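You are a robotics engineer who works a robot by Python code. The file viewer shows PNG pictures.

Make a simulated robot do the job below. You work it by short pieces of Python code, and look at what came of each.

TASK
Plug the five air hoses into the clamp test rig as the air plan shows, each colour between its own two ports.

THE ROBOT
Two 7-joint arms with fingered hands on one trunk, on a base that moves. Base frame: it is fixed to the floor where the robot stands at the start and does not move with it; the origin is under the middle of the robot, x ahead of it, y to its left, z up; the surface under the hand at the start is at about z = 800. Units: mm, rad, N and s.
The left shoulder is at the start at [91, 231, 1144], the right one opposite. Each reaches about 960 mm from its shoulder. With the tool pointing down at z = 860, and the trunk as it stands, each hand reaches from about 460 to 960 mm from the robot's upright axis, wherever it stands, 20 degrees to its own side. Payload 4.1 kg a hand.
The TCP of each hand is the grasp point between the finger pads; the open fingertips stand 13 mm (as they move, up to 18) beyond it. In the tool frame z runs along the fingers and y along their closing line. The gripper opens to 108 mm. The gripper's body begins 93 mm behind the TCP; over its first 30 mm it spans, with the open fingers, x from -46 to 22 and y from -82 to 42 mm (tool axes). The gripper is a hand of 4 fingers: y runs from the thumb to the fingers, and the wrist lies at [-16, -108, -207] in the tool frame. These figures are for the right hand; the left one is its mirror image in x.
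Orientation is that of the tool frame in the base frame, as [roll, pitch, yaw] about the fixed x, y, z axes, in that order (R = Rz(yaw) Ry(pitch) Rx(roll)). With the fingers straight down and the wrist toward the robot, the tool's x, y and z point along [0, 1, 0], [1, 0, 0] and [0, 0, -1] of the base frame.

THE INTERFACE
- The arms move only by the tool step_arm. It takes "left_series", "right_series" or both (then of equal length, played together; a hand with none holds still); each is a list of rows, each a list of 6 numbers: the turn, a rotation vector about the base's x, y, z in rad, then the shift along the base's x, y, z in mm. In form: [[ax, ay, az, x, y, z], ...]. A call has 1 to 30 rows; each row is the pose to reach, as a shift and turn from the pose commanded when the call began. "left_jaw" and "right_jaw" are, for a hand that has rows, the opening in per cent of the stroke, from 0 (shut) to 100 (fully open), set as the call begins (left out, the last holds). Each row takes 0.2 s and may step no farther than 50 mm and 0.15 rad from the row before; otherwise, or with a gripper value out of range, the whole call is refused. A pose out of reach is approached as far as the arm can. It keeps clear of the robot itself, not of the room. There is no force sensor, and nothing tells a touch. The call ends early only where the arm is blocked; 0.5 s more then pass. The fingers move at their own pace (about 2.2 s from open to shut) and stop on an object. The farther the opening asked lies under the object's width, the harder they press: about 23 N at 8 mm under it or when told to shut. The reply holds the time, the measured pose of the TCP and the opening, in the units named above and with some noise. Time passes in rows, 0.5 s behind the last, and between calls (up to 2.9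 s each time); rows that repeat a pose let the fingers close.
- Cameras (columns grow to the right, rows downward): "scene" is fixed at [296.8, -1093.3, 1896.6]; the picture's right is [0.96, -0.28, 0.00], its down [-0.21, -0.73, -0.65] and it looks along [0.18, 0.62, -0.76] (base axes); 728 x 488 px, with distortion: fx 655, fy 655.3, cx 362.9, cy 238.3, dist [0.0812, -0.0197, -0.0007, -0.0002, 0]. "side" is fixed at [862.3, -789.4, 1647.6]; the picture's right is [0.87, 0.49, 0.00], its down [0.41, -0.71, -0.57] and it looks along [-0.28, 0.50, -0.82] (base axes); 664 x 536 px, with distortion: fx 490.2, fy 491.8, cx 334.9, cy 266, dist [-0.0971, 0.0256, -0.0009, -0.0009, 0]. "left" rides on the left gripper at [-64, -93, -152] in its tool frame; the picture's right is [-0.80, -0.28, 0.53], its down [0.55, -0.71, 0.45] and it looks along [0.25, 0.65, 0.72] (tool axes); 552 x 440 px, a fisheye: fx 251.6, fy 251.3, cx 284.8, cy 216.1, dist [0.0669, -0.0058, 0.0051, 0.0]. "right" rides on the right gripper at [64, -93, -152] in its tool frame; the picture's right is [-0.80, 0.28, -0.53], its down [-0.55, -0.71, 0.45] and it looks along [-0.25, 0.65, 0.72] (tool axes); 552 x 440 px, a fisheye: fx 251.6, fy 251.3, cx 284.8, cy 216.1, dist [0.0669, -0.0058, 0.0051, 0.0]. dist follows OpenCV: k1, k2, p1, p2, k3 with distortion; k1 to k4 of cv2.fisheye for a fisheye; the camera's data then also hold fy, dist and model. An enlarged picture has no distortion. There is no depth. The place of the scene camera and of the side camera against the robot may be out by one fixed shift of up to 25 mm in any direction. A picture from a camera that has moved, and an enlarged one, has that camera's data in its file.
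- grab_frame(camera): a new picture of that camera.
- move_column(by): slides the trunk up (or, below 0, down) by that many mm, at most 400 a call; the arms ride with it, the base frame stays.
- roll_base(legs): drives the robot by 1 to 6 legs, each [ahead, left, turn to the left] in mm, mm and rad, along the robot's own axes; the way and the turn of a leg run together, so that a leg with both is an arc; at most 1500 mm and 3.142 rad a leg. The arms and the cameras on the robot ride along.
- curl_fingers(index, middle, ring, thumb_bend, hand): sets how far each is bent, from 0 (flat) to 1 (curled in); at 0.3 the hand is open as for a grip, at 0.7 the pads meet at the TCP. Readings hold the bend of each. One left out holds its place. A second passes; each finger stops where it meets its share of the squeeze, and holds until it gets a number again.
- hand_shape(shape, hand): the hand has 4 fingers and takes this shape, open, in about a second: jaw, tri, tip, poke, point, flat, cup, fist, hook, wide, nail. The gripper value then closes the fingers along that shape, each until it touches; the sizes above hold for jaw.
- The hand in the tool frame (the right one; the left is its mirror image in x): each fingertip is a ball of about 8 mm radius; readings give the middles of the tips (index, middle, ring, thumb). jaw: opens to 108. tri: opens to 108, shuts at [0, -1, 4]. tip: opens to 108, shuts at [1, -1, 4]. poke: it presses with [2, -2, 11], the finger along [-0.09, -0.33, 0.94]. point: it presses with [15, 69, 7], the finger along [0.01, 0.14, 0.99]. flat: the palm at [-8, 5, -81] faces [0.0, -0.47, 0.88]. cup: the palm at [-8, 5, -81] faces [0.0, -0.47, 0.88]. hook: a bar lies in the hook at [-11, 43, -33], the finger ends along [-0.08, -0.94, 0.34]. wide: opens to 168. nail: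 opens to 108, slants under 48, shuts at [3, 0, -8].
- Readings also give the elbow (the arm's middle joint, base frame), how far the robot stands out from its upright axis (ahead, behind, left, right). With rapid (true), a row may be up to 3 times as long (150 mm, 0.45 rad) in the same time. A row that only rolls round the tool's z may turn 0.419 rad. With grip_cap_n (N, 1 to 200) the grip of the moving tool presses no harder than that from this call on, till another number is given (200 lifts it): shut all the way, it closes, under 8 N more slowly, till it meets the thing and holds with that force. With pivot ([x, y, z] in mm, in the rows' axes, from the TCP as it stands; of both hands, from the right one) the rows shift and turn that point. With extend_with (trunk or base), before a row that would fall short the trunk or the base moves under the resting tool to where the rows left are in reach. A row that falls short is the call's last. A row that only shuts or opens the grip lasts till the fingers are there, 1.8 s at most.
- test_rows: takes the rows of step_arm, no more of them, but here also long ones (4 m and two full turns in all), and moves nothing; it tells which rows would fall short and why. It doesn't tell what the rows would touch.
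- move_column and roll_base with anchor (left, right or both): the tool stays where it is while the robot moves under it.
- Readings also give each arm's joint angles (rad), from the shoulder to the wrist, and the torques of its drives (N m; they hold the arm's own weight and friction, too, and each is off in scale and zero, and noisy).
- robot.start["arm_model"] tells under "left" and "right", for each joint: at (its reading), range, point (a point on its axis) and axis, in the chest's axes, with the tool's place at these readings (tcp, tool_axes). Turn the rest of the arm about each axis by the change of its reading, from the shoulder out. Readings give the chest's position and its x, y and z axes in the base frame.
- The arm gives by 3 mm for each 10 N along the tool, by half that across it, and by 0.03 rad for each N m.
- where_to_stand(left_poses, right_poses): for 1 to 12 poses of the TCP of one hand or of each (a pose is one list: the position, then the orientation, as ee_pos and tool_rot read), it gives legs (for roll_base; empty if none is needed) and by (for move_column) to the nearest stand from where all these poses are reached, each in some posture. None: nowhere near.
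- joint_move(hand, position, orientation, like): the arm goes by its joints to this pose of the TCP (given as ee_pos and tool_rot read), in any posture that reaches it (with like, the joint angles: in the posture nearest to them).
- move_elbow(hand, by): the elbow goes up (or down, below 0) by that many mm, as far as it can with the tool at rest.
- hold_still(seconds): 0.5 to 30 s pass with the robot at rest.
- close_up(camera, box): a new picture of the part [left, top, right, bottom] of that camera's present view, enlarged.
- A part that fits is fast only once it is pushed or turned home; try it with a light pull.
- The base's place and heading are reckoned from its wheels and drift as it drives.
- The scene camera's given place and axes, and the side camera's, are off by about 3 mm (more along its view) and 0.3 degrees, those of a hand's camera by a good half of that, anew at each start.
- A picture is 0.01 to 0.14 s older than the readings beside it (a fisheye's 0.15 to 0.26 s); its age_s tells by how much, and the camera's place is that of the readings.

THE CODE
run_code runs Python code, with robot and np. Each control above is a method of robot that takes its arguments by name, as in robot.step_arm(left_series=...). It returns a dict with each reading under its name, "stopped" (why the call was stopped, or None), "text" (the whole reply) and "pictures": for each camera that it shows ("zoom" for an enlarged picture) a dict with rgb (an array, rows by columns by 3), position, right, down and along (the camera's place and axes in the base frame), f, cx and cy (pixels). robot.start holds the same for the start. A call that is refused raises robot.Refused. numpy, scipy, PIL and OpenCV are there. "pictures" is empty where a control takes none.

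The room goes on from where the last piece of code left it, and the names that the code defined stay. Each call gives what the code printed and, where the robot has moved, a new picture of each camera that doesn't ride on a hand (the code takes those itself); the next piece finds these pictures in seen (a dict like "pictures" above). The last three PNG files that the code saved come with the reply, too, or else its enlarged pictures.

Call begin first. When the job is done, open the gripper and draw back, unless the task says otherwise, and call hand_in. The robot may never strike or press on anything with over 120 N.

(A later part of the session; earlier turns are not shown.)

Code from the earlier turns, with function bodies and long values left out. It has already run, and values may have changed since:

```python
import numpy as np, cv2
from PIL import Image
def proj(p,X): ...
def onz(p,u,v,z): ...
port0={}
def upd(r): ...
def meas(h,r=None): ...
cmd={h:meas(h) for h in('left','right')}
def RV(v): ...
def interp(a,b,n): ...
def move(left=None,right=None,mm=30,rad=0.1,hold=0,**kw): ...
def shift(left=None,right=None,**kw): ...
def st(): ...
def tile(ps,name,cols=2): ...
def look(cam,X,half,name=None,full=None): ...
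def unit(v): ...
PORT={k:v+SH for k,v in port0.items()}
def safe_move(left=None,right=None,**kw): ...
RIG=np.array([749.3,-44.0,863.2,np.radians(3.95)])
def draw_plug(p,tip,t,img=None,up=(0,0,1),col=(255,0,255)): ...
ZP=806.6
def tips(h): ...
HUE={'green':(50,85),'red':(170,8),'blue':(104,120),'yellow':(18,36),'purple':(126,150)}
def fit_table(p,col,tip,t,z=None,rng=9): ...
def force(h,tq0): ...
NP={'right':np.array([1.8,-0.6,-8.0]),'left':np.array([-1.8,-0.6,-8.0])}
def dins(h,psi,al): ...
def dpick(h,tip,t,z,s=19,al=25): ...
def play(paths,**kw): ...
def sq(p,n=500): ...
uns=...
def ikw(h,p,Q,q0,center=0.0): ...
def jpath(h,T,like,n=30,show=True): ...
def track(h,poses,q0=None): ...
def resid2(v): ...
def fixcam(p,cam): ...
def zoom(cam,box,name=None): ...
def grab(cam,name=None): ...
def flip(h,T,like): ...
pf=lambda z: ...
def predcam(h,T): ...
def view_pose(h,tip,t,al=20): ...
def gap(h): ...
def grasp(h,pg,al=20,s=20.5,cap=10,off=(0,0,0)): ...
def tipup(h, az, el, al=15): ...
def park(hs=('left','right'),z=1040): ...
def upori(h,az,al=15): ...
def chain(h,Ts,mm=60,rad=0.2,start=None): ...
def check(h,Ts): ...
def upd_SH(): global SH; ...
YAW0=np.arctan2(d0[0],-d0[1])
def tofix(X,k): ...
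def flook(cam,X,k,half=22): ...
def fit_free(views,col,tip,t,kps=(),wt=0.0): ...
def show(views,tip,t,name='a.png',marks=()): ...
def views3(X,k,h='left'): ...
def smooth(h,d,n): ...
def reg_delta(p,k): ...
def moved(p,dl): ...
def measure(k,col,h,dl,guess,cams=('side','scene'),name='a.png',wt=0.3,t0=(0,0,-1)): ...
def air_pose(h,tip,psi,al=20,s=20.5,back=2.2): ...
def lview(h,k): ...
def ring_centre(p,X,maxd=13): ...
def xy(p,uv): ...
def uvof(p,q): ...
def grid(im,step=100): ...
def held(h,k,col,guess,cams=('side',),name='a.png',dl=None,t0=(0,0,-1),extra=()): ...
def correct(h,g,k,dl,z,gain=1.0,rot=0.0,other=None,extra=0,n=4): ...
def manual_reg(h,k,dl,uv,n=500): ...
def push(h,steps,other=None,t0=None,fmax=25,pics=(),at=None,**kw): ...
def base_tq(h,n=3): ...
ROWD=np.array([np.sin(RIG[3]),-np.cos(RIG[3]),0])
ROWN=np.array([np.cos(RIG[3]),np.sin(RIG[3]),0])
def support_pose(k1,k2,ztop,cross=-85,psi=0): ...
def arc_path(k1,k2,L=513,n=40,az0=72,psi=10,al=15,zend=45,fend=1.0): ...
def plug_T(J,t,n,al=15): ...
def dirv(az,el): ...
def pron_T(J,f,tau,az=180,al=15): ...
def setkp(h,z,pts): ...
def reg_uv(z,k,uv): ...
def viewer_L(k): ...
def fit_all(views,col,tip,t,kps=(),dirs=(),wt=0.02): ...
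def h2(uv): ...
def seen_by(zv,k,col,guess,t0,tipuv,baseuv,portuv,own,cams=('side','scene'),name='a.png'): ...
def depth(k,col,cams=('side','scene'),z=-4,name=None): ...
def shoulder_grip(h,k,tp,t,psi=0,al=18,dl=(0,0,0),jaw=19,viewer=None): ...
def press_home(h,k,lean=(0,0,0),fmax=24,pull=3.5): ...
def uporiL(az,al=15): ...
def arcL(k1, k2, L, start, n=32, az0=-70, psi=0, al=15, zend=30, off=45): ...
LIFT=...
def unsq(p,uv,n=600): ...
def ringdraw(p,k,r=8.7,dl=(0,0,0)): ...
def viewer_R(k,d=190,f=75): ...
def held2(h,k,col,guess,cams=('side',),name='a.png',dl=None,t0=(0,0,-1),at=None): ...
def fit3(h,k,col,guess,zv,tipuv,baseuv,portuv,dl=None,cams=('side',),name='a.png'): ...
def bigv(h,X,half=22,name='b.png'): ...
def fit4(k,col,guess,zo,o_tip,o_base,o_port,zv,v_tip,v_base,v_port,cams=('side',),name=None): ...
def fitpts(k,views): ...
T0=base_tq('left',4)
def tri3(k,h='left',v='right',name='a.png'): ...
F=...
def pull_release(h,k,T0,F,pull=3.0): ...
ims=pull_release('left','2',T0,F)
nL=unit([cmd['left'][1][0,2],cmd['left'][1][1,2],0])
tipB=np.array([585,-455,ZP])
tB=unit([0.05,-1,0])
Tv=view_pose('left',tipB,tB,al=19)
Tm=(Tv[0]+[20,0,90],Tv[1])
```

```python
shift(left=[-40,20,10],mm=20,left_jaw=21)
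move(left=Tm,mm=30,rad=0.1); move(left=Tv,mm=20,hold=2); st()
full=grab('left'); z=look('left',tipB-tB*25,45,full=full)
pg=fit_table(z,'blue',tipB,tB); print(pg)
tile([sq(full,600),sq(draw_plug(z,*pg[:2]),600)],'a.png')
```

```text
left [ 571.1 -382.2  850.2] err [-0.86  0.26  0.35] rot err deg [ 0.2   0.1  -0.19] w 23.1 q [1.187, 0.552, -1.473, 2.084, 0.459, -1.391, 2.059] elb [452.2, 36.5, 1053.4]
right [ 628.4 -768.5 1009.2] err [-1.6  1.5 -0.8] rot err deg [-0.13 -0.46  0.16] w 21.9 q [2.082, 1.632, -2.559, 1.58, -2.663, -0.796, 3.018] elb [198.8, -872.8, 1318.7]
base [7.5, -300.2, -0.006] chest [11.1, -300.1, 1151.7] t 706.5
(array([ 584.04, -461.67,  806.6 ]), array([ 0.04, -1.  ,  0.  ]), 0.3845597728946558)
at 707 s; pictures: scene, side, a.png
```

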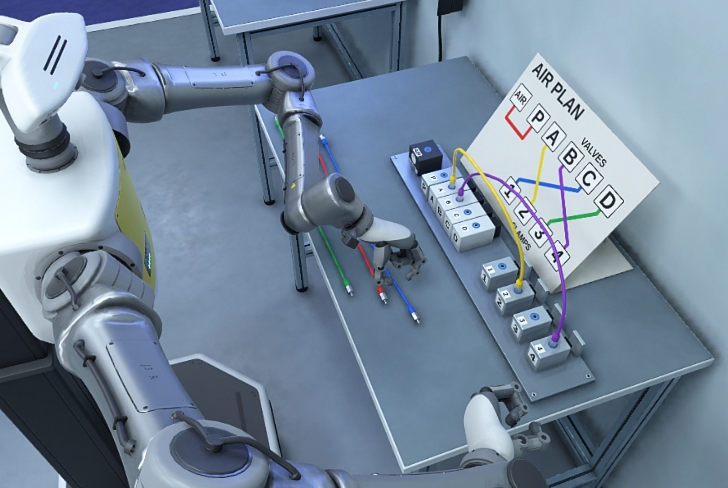

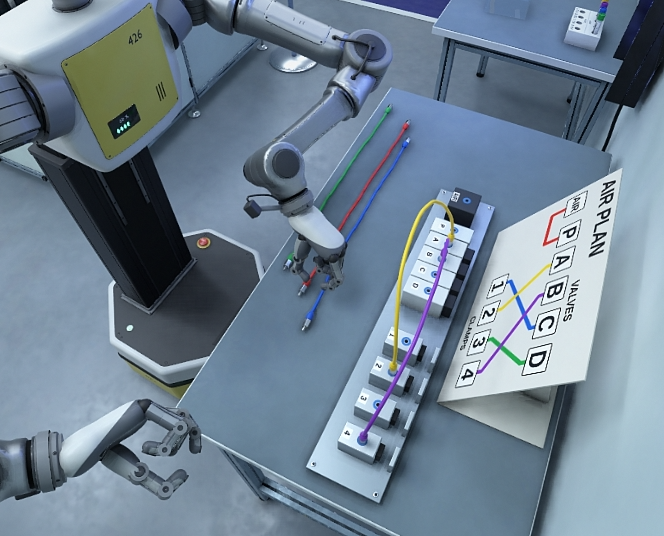

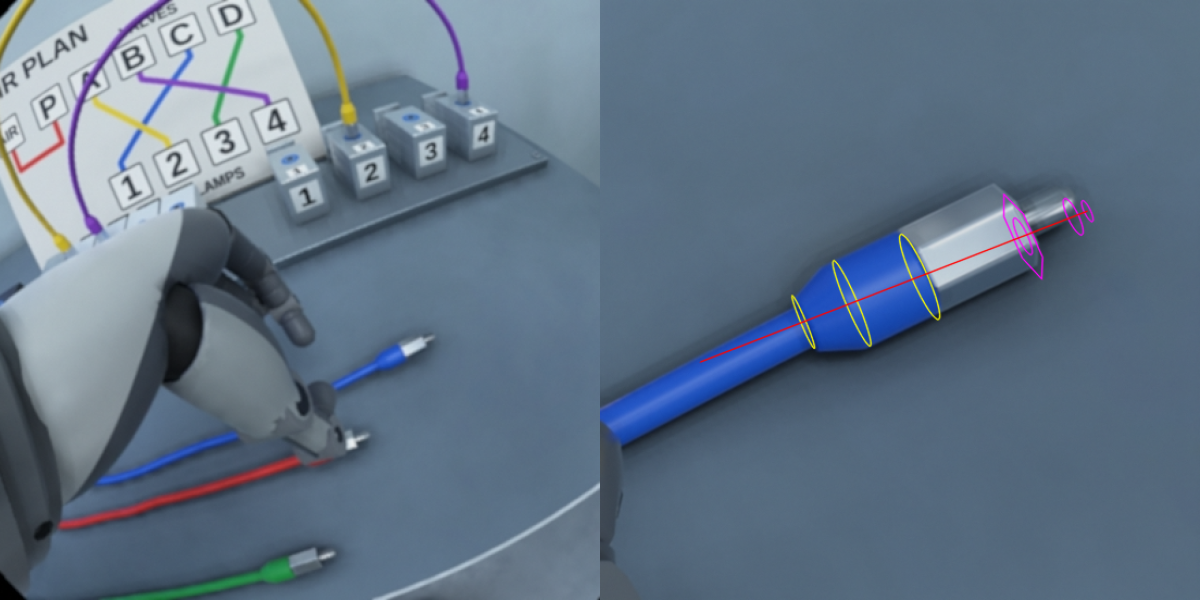

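```python
def kp_table(z,boot,tip,n=600):
    a=onz(z,*uns(z,boot,n),ZP); b=onz(z,*uns(z,tip,n),ZP); t=unit(b-a); L=np.linalg.norm(b-a); c=(a+b)/2
    print('len',L,'dir',t,'tip',c+t*22); return c+t*22,t
pg=kp_table(z,(203,322),(477,197))
ims=grasp('left',pg,al=19,s=21)
tile(ims,'a.png',3); st()
```

```text
len 43.96982480064959 dir [ 0.1 -1.   0. ] tip [ 586.58 -461.46  806.6 ]
809.5 [-0.38  0.53 -0.05] [-0.    0.1   0.65]
808.3 [ 1.26 -0.09  1.62] [-0.    0.1   0.15]
807.3 [ 0.67 -0.52  5.01] [-0.   -0.3   1.15]
gap 23.8
gap 20.299999999999997
left [ 586.2 -442.4  827.7] err [ 1.   -1.    0.55] rot err deg [ 0.21 -0.01 -0.22] w 5.0 q [1.203, 0.374, -1.496, 1.883, 0.445, -1.395, 2.103] elb [460.7, -29.0, 1036.2]
right [ 628.7 -768.1 1009. ] err [-1.3  1.9 -1. ] rot err deg [-0.16 -0.46  0.28] w 21.9 q [2.077, 1.628, -2.555, 1.58, -2.66, -0.796, 3.012] elb [199.7, -869.8, 1323.3]
base [7.5, -300.2, -0.006] chest [11.1, -300.8, 1152.1] t 716.4
at 717 s; pictures: scene, side, a.png
```

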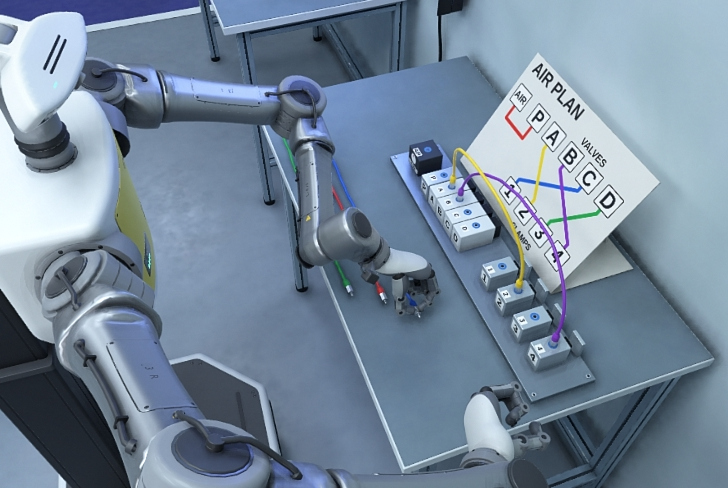

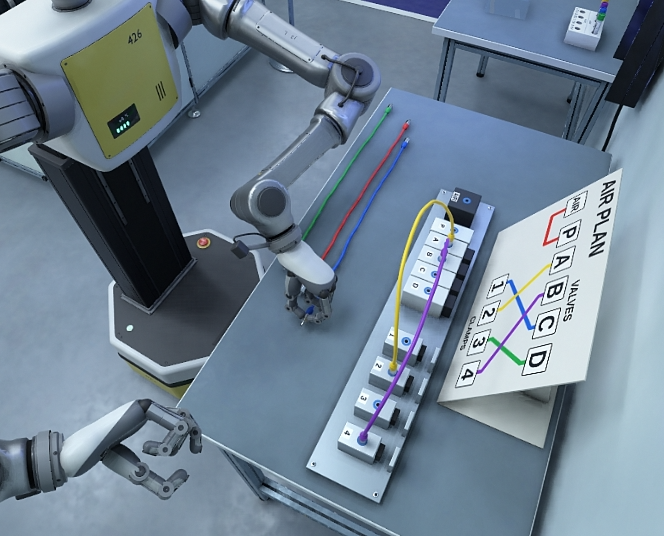

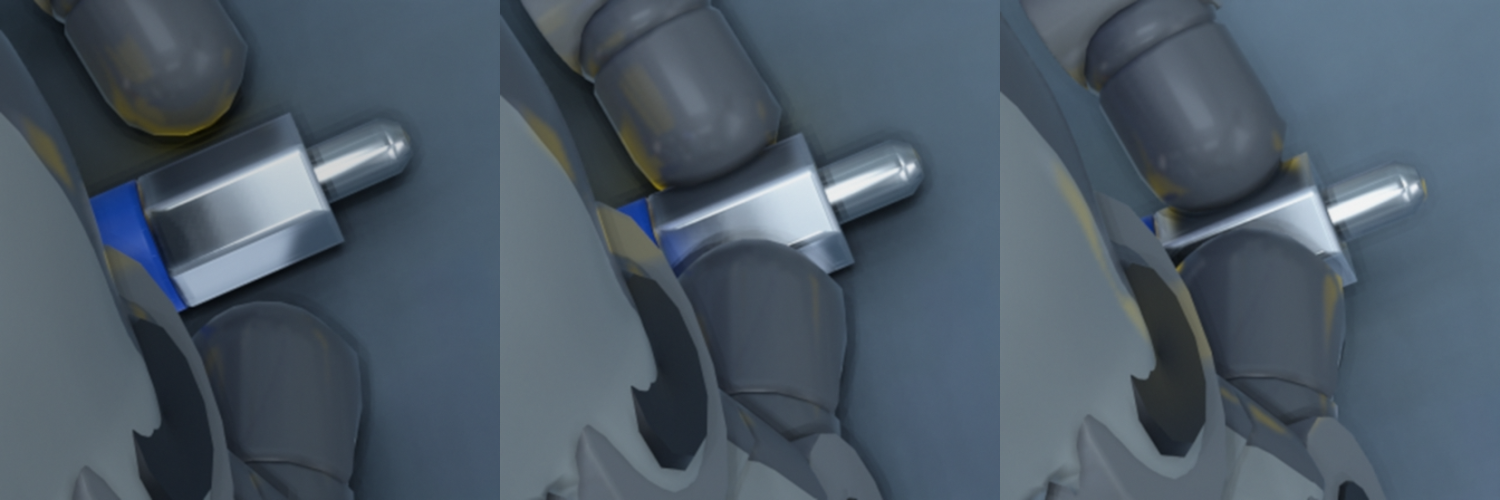

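```python
P,Qm=meas('left'); c=P+Qm@NP['left']
V=[flook('side',c,'1',18),flook('scene',c,'1',18)]
zL=bigv('left',P,32,'b.png')
tile([sq(v,600) for v in V],'a.png'); print(tips('left'))
```

```text
[[ -2.9   9.6  -8.6]
 [  9.3  -3.  -60.2]
 [ 26.6  -4.9 -67.4]
 [ -1.8 -10.7  -9.2]]
at 717 s; pictures: b.png, a.png
```

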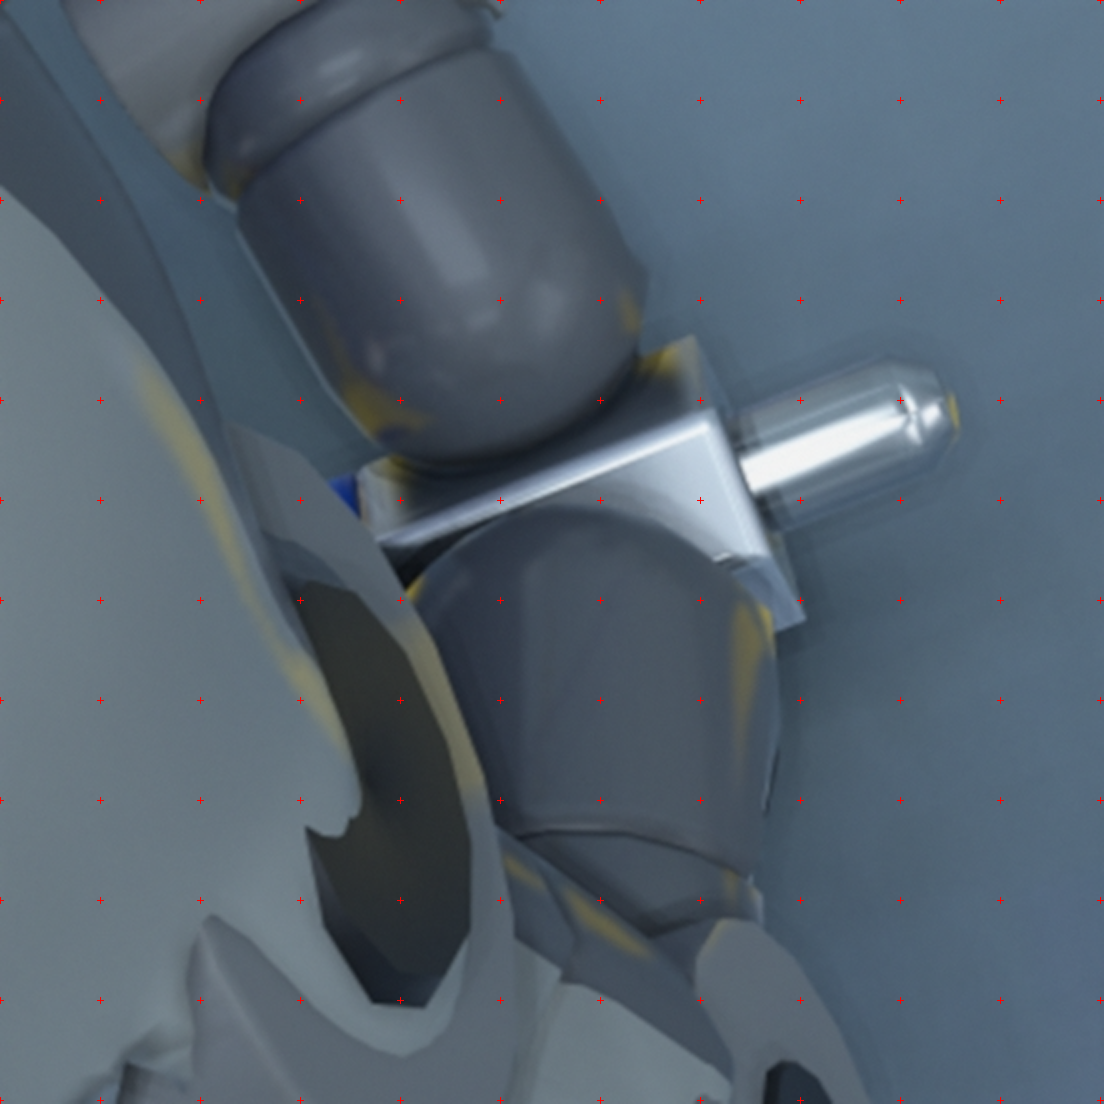

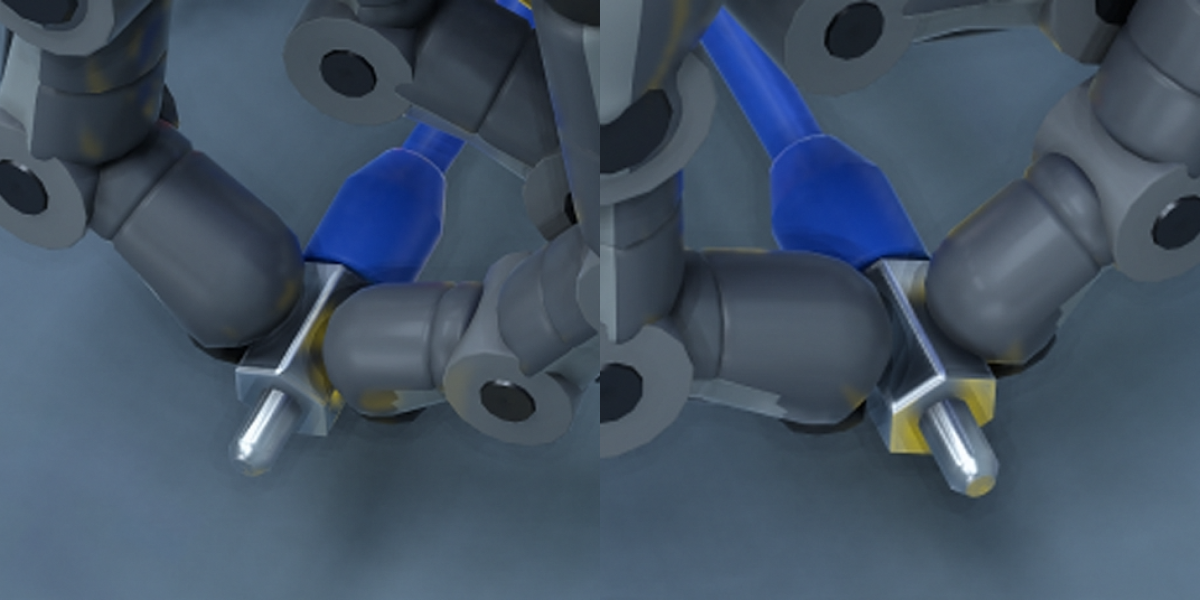

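```python
W=[(np.array(p,float),L[1]) for p,L in zip([(595,-425,960),(610,-320,1160),(625,-200,1340),(635,-215,1450),(697,-262,1465)],LIFT)]
r=upd(robot.move_elbow(hand='left',by=180)); st(); print(gap('left'))
check('left',W)
AP=arcL('C','1',515,None,off=50); o=track('left',chain('left',W)+AP); print([(o[i][0],round(o[i][1],1),round(o[i][2],2)) for i in range(-32,0,5)], o[-1])
```

```text
left [ 586.1 -442.6  827.5] err [ 0.9  -1.2   0.35] rot err deg [ 0.21 -0.01 -0.22] w 3.8 q [1.522, 0.4, -1.819, 1.909, 0.562, -1.185, 2.431] elb [483.6, -50.3, 1148.3]
right [ 628.7 -768.2 1008.8] err [-1.3  1.8 -1.2] rot err deg [-0.07 -0.27  0.13] w 21.9 q [2.094, 1.634, -2.564, 1.583, -2.67, -0.794, 3.026] elb [197.4, -872.3, 1318.7]
base [7.5, -300.2, -0.006] chest [10.6, -300.9, 1147.9] t 718.2
20.299999999999997
[ 595. -425.  960.] [ 1.37  0.7  -1.6   2.09  0.21 -0.91  2.64] 0.0 0.36
[ 610. -320. 1160.] [ 1.08  1.01 -1.11  2.18 -0.02 -0.51  2.95] 0.0 0.06
[ 625. -200. 1340.] [ 0.96  1.12 -0.64  2.18  0.2  -0.46  3.  ] 0.0 0.0
[ 635. -215. 1450.] [ 1.3   1.15 -0.73  2.11  0.41 -0.64  2.99] 0.0 0.01
[ 697. -262. 1465.] [ 1.43  0.95 -0.81  1.91  0.34 -0.73  2.96] 0.0 0.04
9 every row is in reach
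[(array([ 1.45,  0.9 , -0.89,  1.86,  0.3 , -0.76,  2.9 ]), np.float64(0.0), np.float64(0.1)), (array([ 1.76,  0.73, -1.2 ,  1.77,  0.41, -1.08,  2.63]), np.float64(0.0), np.float64(0.37)), (array([ 1.92,  0.49, -1.46,  1.62,  0.39, -1.27,  2.39]), np.float64(0.0), np.float64(0.61)), (array([ 1.97,  0.27, -1.74,  1.49,  0.31, -1.34,  2.17]), np.float64(0.0), np.float64(0.67)), (array([ 1.95,  0.14, -2.02,  1.44,  0.18, -1.33,  1.98]), np.float64(0.0), np.float64(0.54)), (array([ 1.93,  0.11, -2.31,  1.49,  0.01, -1.25,  1.82]), np.float64(0.0), np.float64(0.26)), (array([ 1.96,  0.13, -2.57,  1.57, -0.21, -1.07,  1.69]), np.float64(0.0), np.float64(0.0))] (array([ 1.94,  0.17, -2.57,  1.58, -0.28, -1.01,  1.62]), np.float64(0.027598840744528123), np.float64(0.0))
at 718 s; pictures: scene, side
```

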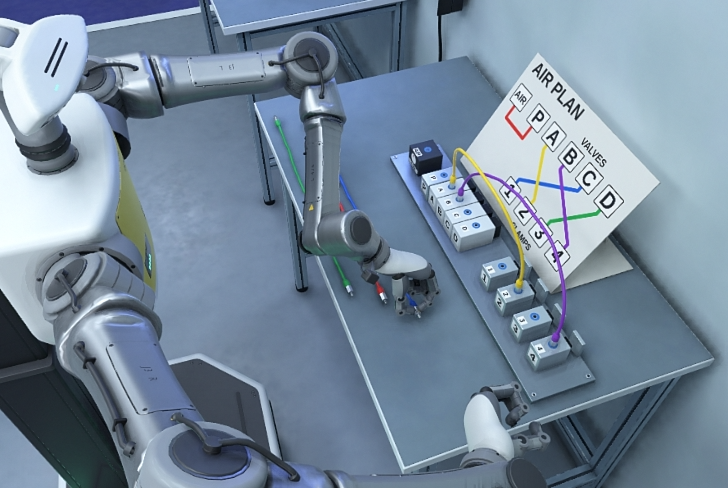

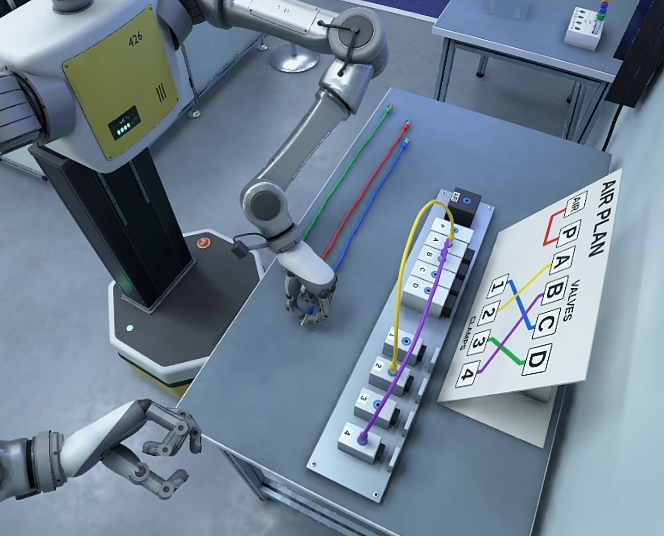

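```python
play({'left':chain('left',W[:1],mm=15,rad=0.07)}); print(gap('left'))
if gap('left')>18.5:
    play({'left':chain('left',W[1:2],mm=18,rad=0.07)}); print(gap('left'))
st()
tile([sq(look('left',meas('left')[0],36))],'a.png',1)
```

```text
20.299999999999997
20.299999999999997
left [ 609.9 -320.  1157.1] err [-0.1  0.  -2.9] rot err deg [ 0.35  0.24 -0.29] w 3.9 q [0.93, 0.901, -0.897, 2.227, 0.234, -0.609, 2.588] elb [371.5, 177.5, 1041.8]
right [ 629.6 -767.2 1009.3] err [-0.4  2.8 -0.7] rot err deg [-0.07 -0.27  0.13] w 21.9 q [2.086, 1.63, -2.56, 1.576, -2.665, -0.799, 3.023] elb [197.8, -870.2, 1316.1]
base [7.5, -300.2, -0.006] chest [10.7, -300.1, 1147.4] t 723.7
at 724 s; pictures: scene, side, a.png
```

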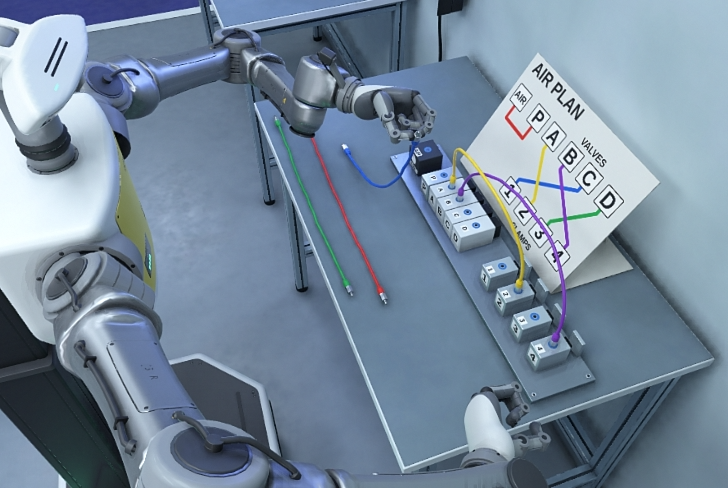

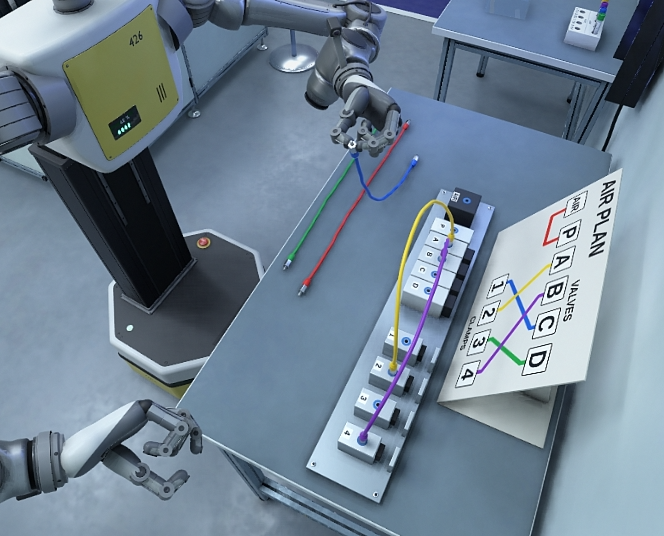

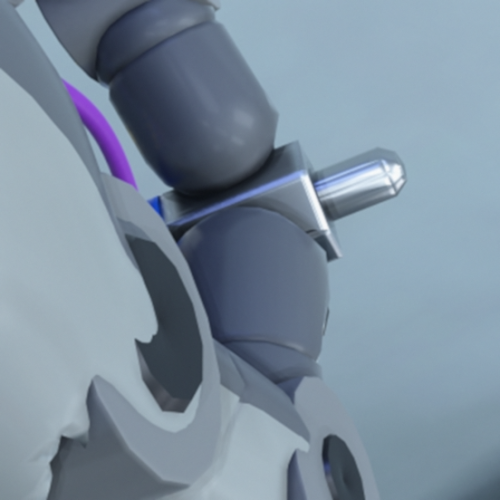

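```python
play({'left':chain('left',W[2:3],mm=18,rad=0.07)}); print(gap('left'))
Wm=(np.array([630,-200,1385.]),W[3][1])
play({'left':chain('left',[Wm],mm=8,rad=0.07)}); upd(robot.hold_still(seconds=1))
a=[sq(flook('side',np.array([630,-180,830.]),'A',50)),sq(flook('scene',np.array([630,-180,830.]),'A',50))]
tile(a,'a.png'); st(); print(gap('left'))
```

```text
20.299999999999997
left [ 631.8 -200.9 1383.9] err [ 1.8 -0.9 -1.1] rot err deg [-0.06  0.24  0.08] w 3.9 q [0.991, 0.922, -0.405, 2.222, 0.471, -0.792, 2.649] elb [379.0, 183.4, 1076.1]
right [ 629.6 -767.2 1009.4] err [-0.4  2.8 -0.6] rot err deg [-0.26 -0.31  0.18] w 21.9 q [2.093, 1.632, -2.562, 1.578, -2.669, -0.798, 3.028] elb [202.0, -868.9, 1312.8]
base [7.5, -300.2, -0.006] chest [10.3, -300.1, 1146.3] t 730.7
20.299999999999997
at 731 s; pictures: scene, side, a.png
```

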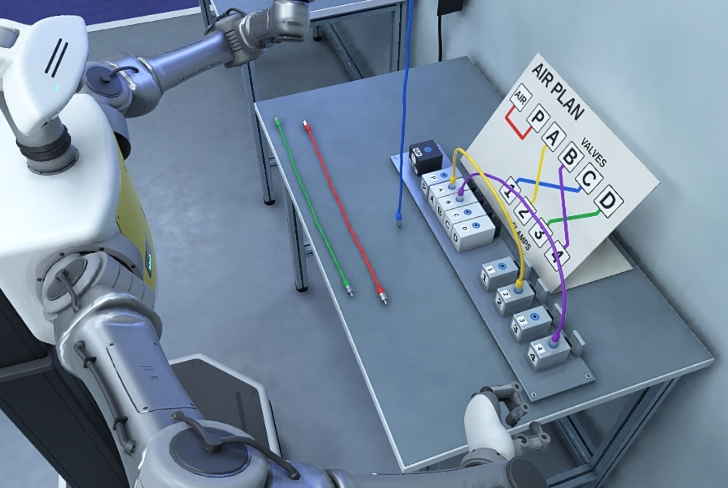

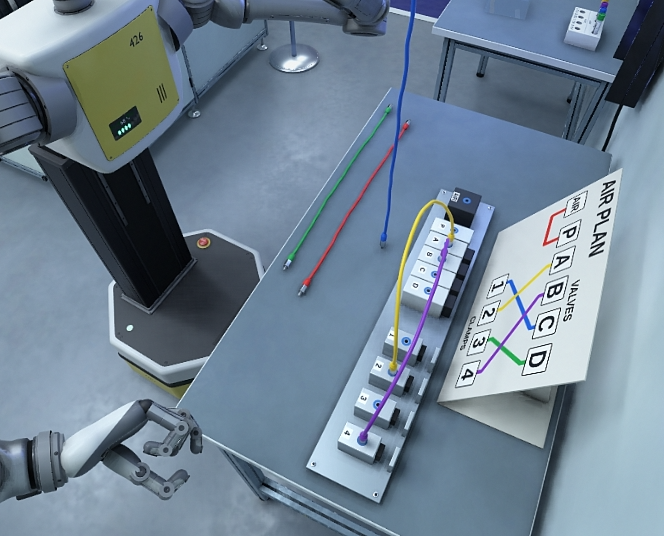

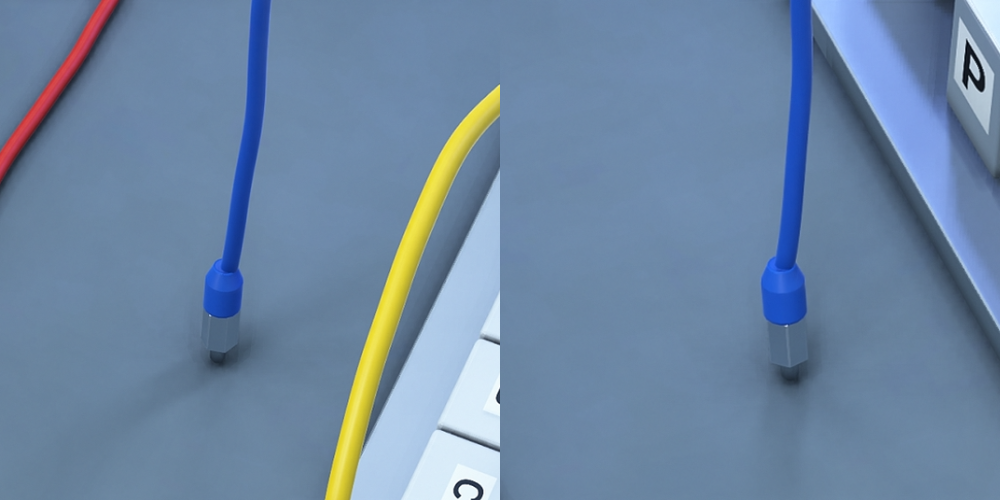

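```python
def arch(col,k1,k2):
    a=grab('side'); b=grab('scene'); k='D'
    def reg(p):
        p=dict(p); R=RV([0,0,RIG[3]-YAW0]); p['position']=R@(p['position']-port0[k])+PORT[k]
        for x in('right','down','along'): p[x]=R@p[x]
        return p
    a=reg(a); b=reg(b)
    def msk(p):
        hsv=cv2.cvtColor(np.ascontiguousarray(p['rgb']),cv2.COLOR_RGB2HSV); lo,hi=HUE[col]; H=hsv[...,0]
        m=((H>=lo)&(H<=hi)) if lo<hi else((H>=lo)|(H<=hi)); m&=hsv[...,1]>(150 if col=='blue' else 100)
        return cv2.distanceTransform((~m).astype(np.uint8),cv2.DIST_L2,3)
    Da,Db=msk(a),msk(b); d=unit(PORT[k2]-PORT[k1]); span=np.linalg.norm(PORT[k2]-PORT[k1])
    G=np.stack(np.meshgrid(np.arange(-40,span+41,4.),np.arange(-170,150,3.),np.arange(50,300,3.),indexing='ij'),-1).reshape(-1,3)
    X=PORT[k1]+G[:,:1]*d+G[:,1:2]*ROWN+G[:,2:]*np.array([0,0,1.]); ok=np.ones(len(X),bool)
    for p,D in((a,Da),(b,Db)):
        uv=np.round(proj(p,X)).astype(int); H,W=D.shape; ins=(uv[:,0]>=0)&(uv[:,0]<W)&(uv[:,1]>=0)&(uv[:,1]<H); uv=np.clip(uv,0,[W-1,H-1])
        ok&=ins&(D[uv[:,1],uv[:,0]]<0.5)
    return G[ok],X[ok]
import matplotlib
```

```text
Traceback (most recent call last):
  File "code139", line 20, in <module>
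    import matplotlib
ModuleNotFoundError: No module named 'matplotlib'
at 731 s; pictures: none, as the robot has not moved
```

```python
COLS=dict(yellow=(220,200,0),purple=(160,40,220),blue=(20,80,255),green=(0,170,40),red=(230,30,30))
def arches(lst,name='a.png'):
    im=np.full((700,1500,3),255,np.uint8); s=2
    for x in range(0,700,50):
        cv2.line(im,(100+x*s,0),(100+x*s,700),(230,230,230),1)
    for z in range(0,301,50): cv2.line(im,(0,350-z),(1500,350-z),(230,230,230),1)
    for n in range(-150,151,50): cv2.line(im,(0,530-n),(1500,530-n),(200,200,200) if n else (0,0,0),1)
    for k in PORT:
        u=int(100+(PORT[k]-PORT['AIR'])@ROWD*s); cv2.putText(im,k,(u-8,370),0,0.6,(0,0,0),2)
    for col,k1,k2 in lst:
        G,X=arch(col,k1,k2)
        for x in X:
            r=x-PORT['AIR']; u=int(100+r@ROWD*s); cv2.circle(im,(u,int(350-r[2])),1,COLS[col],-1); cv2.circle(im,(u,int(530-r@ROWN)),1,COLS[col],-1)
    Image.fromarray(im).save(name)
arches([('yellow','A','2'),('purple','B','4')])
```

```text
at 731 s; pictures: a.png
```

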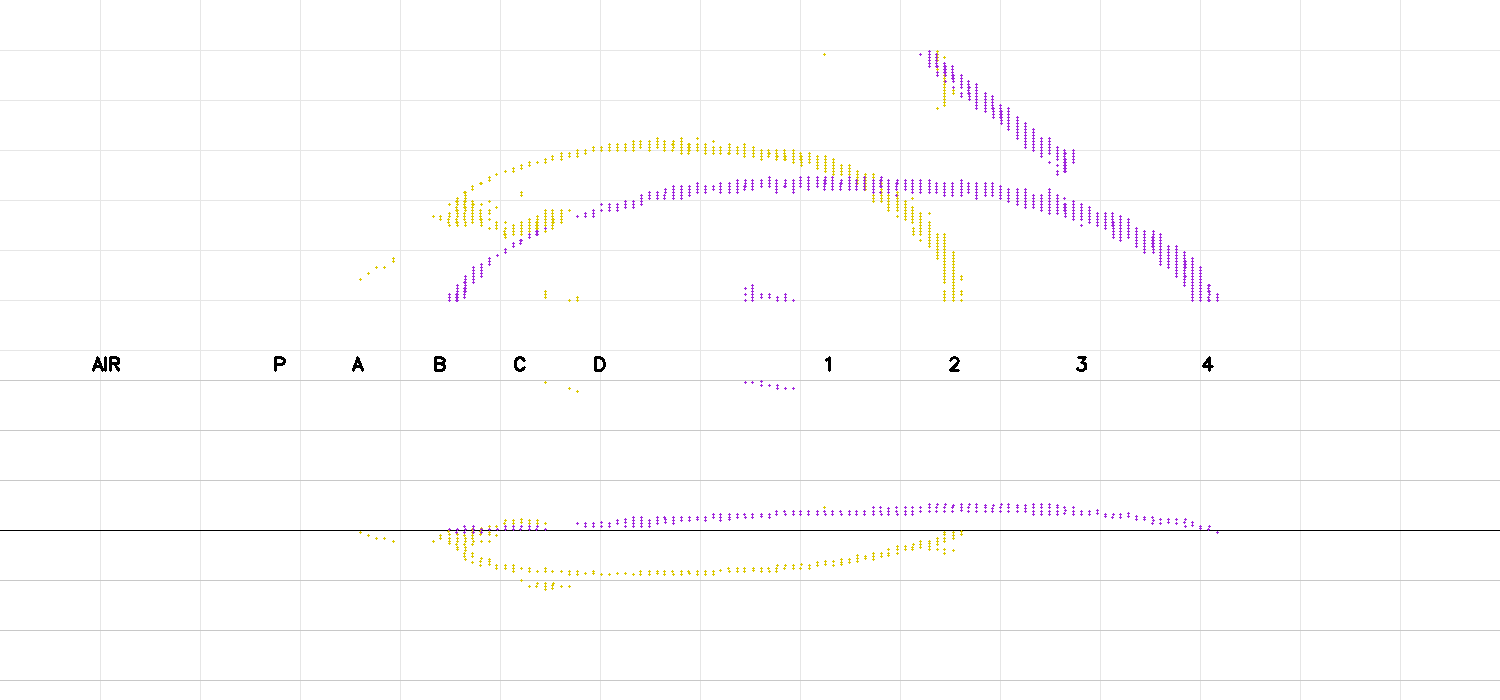

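```python
smooth('left',[0,0,78],10)
p0,Q0=cmd['left']; Tg=(np.array([690,-263,1463.]),W[4][1]); n=19
f=(1-np.cos(np.pi*np.arange(1,n+1)/n))/2; I=interp((p0,Q0),Tg,200)
play({'left':[I[min(199,max(0,int(round(x*200))-1))] for x in f]})
tipB=np.array([690,-258,880.])
p,Q,n=air_pose('right',tipB,10,al=20)
T1=(np.array([600,-480,980.]),dins('right',5,22)); T2=(p-n*60+[0,0,25],Q); T3=(p-n*40,Q)
pC,QC,nC=air_pose('right',PORT['C']+[0,0,-9],10,al=20)
check('right',[T1,T2,T3,(p,Q),(pC,QC)]); st()
g,_=measure('C','blue',None,None,tipB); print(g[0],gap('left'))
```

```text
[ 600. -480.  980.] [ 1.37  1.45 -1.75  2.1  -1.33 -0.22  1.53] 0.0 0.42
[ 637. -270.  924.] [ 1.51  0.83 -1.97  1.92 -0.78 -0.59  1.07] 0.0 0.59
[ 657. -266.  899.] [ 1.45  0.79 -1.93  1.81 -0.85 -0.54  1.12] 0.0 0.63
[ 696. -256.  899.] [ 1.42  0.75 -1.85  1.66 -0.92 -0.42  1.2 ] 0.0 0.71
[ 772. -256.  874.] [ 1.01  0.59 -1.16  1.29 -1.38  0.12  1.19] 0.0 0.99
8 every row is in reach
left [ 690.2 -262.2 1462.3] err [ 0.2  0.8 -0.7] rot err deg [ 0.15 -0.07 -0.23] w 3.9 q [1.307, 0.77, -0.534, 1.95, 0.428, -0.902, 2.651] elb [441.9, 104.5, 1143.9]
right [ 629.7 -767.2 1009.4] err [-0.3  2.8 -0.6] rot err deg [-0.13 -0.46  0.16] w 21.9 q [2.121, 1.63, -2.587, 1.58, -2.667, -0.799, 3.033] elb [200.5, -871.7, 1315.7]
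base [7.5, -300.2, -0.006] chest [11.0, -300.7, 1141.9] t 738.6
offset [-73.14  -4.95  15.48] dir [-0.   -0.03 -1.  ] res 0.48
[ 693.04 -263.16  878.68] 20.299999999999997
at 739 s; pictures: scene, side, a.png
```

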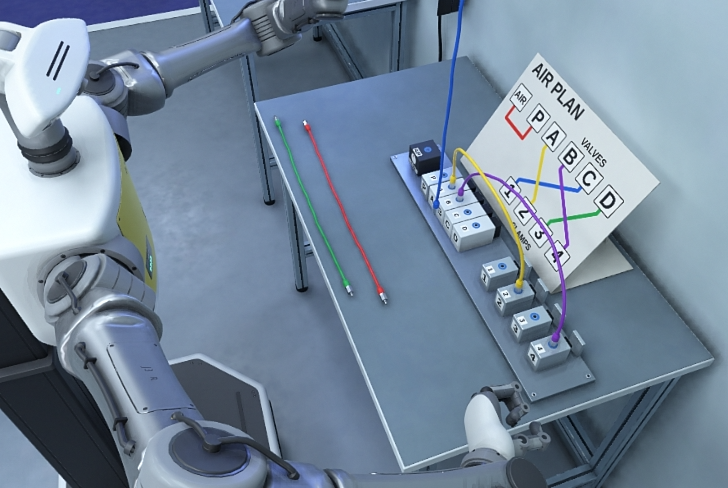

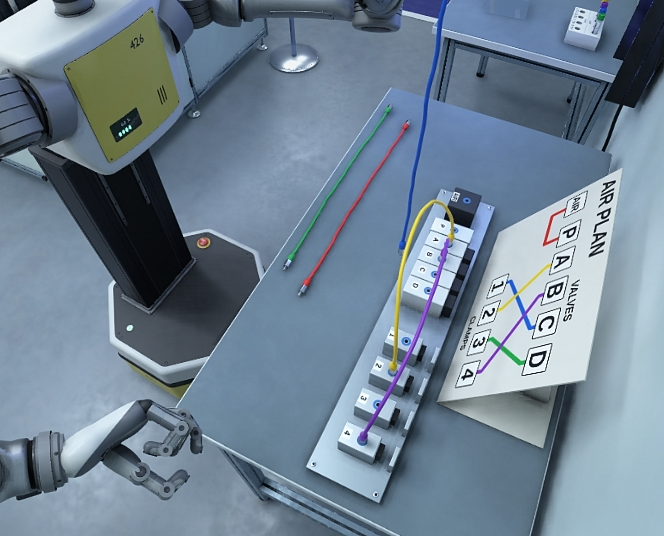

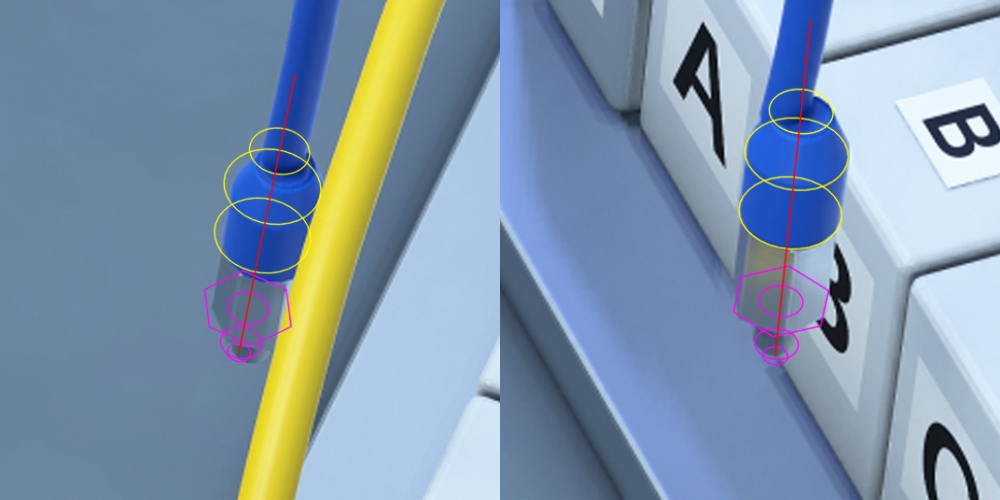

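```python
psi=7
tipB=np.array([693,-261,879.]); p,Q,n=air_pose('right',tipB,psi,al=20)
T2=(p-n*60+[0,0,25],Q); T3=(p-n*40,Q)
move(right=T1,mm=35,rad=0.1,right_jaw=21); move(right=T2,mm=30,rad=0.1); move(right=T3,mm=10,hold=2); st()
gs=[]
for i in range(4):
    g,_=measure('C','blue',None,None,tipB); gs.append(g[0]); upd(robot.hold_still(seconds=0.5))
tipB=np.mean(gs,0); print(tipB)
ds=[]
for k in('C','D','P'):
    zz=look('right',PORT[k],32); r=reg_delta(zz,k); print(k,r)
```

```text
left [ 690.8 -261.9 1461.3] err [ 0.8  1.1 -1.7] rot err deg [ 0.15 -0.07 -0.23] w 3.9 q [1.311, 0.77, -0.534, 1.95, 0.428, -0.906, 2.651] elb [444.6, 104.3, 1145.2]
right [ 659.8 -266.   899.3] err [0.36 0.91 0.84] rot err deg [-0.45  0.01  0.19] w 23.3 q [1.518, 0.766, -2.018, 1.843, -0.763, -0.639, 1.105] elb [448.6, -683.3, 1175.2]
base [7.5, -300.2, -0.006] chest [12.3, -298.0, 1141.6] t 746.8
offset [-74.51  -0.03  15.7 ] dir [ 0.    0.02 -1.  ] res 0.27
offset [-74.12   1.    14.76] dir [ 0.01  0.03 -1.  ] res 0.29
offset [-74.44   2.11  14.38] dir [ 0.04  0.05 -1.  ] res 0.29
offset [-74.78   0.45  14.63] dir [ 0.01  0.01 -1.  ] res 0.25
[ 691.72 -257.33  878.07]
C (array([-0.24,  0.19, -1.2 ]), np.float64(18.393232616397533))
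D (array([-0.31,  0.48, -1.18]), np.float64(19.816587418386742))
P (array([ 0.14, -0.26, -1.15]), np.float64(16.748821105557486))
at 749 s; pictures: scene, side, a.png
```

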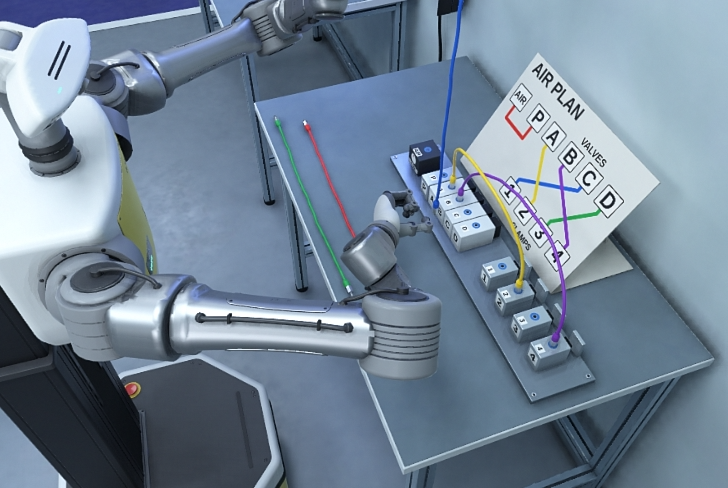

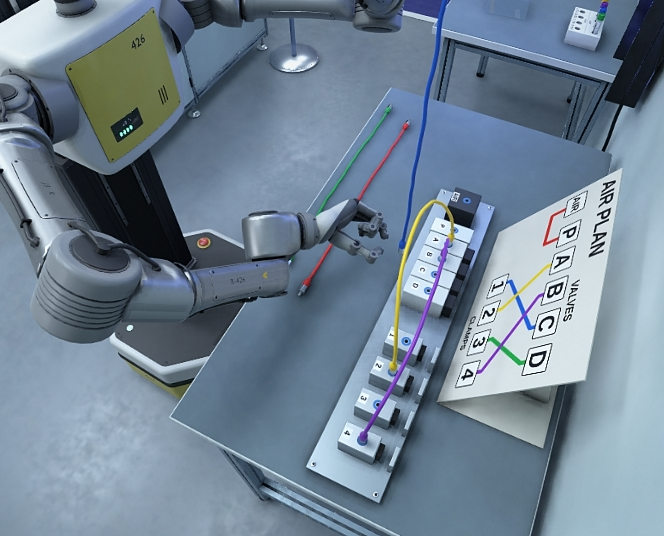

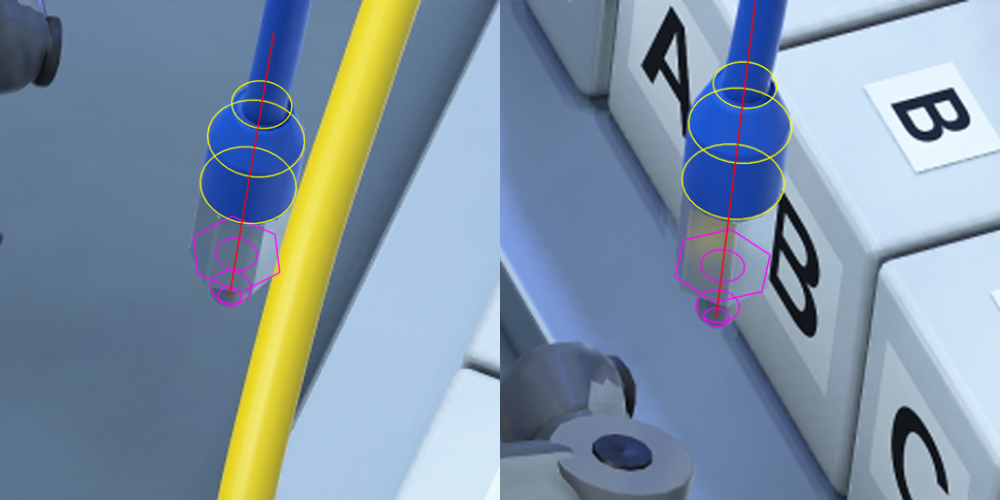

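```python
dlR=np.array([-0.1,0,-1.1])
p,Q,n=air_pose('right',tipB-dlR,psi,al=20,s=21,back=1.8)
move(right=(p-n*20,Q),mm=8); move(right=(p,Q),mm=4,hold=2); st()
a=[sq(flook('side',tipB+[0,0,20],'C',30)),sq(look('right',tipB+[0,0,15],40))]
es=[]
for i in range(2):
    g,_=measure('C','blue',None,None,tipB,name='c.png')
    P,Qm=meas('right'); c=P+dlR+Qm@NP['right']; es.append((g[0]-c)@n-1.8); print('pinch',c,'plug',g[0]+[0,0,21],'e',es[-1]); upd(robot.hold_still(seconds=0.7))
e=np.mean(es)
if abs(e)>1.0 and abs(e)<5: shift(right=n*e,hold=1)
shift(right=[0,0,0],right_jaw=0,grip_cap_n=5,hold=5); print(gap('right'),gap('left'))
shift(right=[0,0,0],grip_cap_n=11,hold=2); print(gap('right'),gap('left'))
zR=bigv('right',tipB+[0,0,15],32)
tile(a+[sq(flook('side',tipB+[0,0,20],'C',30))],'a.png',3)
```

```text
left [ 690.8 -261.8 1461.3] err [ 0.8  1.2 -1.7] rot err deg [ 0.15 -0.07 -0.23] w 3.6 q [1.288, 0.766, -0.534, 1.963, 0.408, -0.902, 2.655] elb [438.8, 106.3, 1144.7]
right [ 698.  -253.7  900. ] err [0.08 1.83 0.88] rot err deg [-0.45  0.01  0.19] w 23.3 q [1.475, 0.719, -1.95, 1.688, -0.819, -0.532, 1.164] elb [453.2, -674.2, 1166.3]
base [7.5, -300.2, -0.006] chest [12.3, -299.5, 1152.5] t 752.8
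offset [-75.29   1.54  14.23] dir [ 0.    0.03 -1.  ] res 0.37
pinch [ 690.04 -255.86  899.96] plug [ 690.88 -256.67  898.43] e -1.1251138021130962
offset [-74.86   1.11  14.24] dir [ 0.02  0.01 -1.  ] res 0.33
pinch [ 690.04 -255.86  899.96] plug [ 691.32 -257.1   898.44] e -0.7758523582991772
24.3 21.0
21.9 21.0
at 758 s; pictures: scene, side, c.png, b.png, a.png
```

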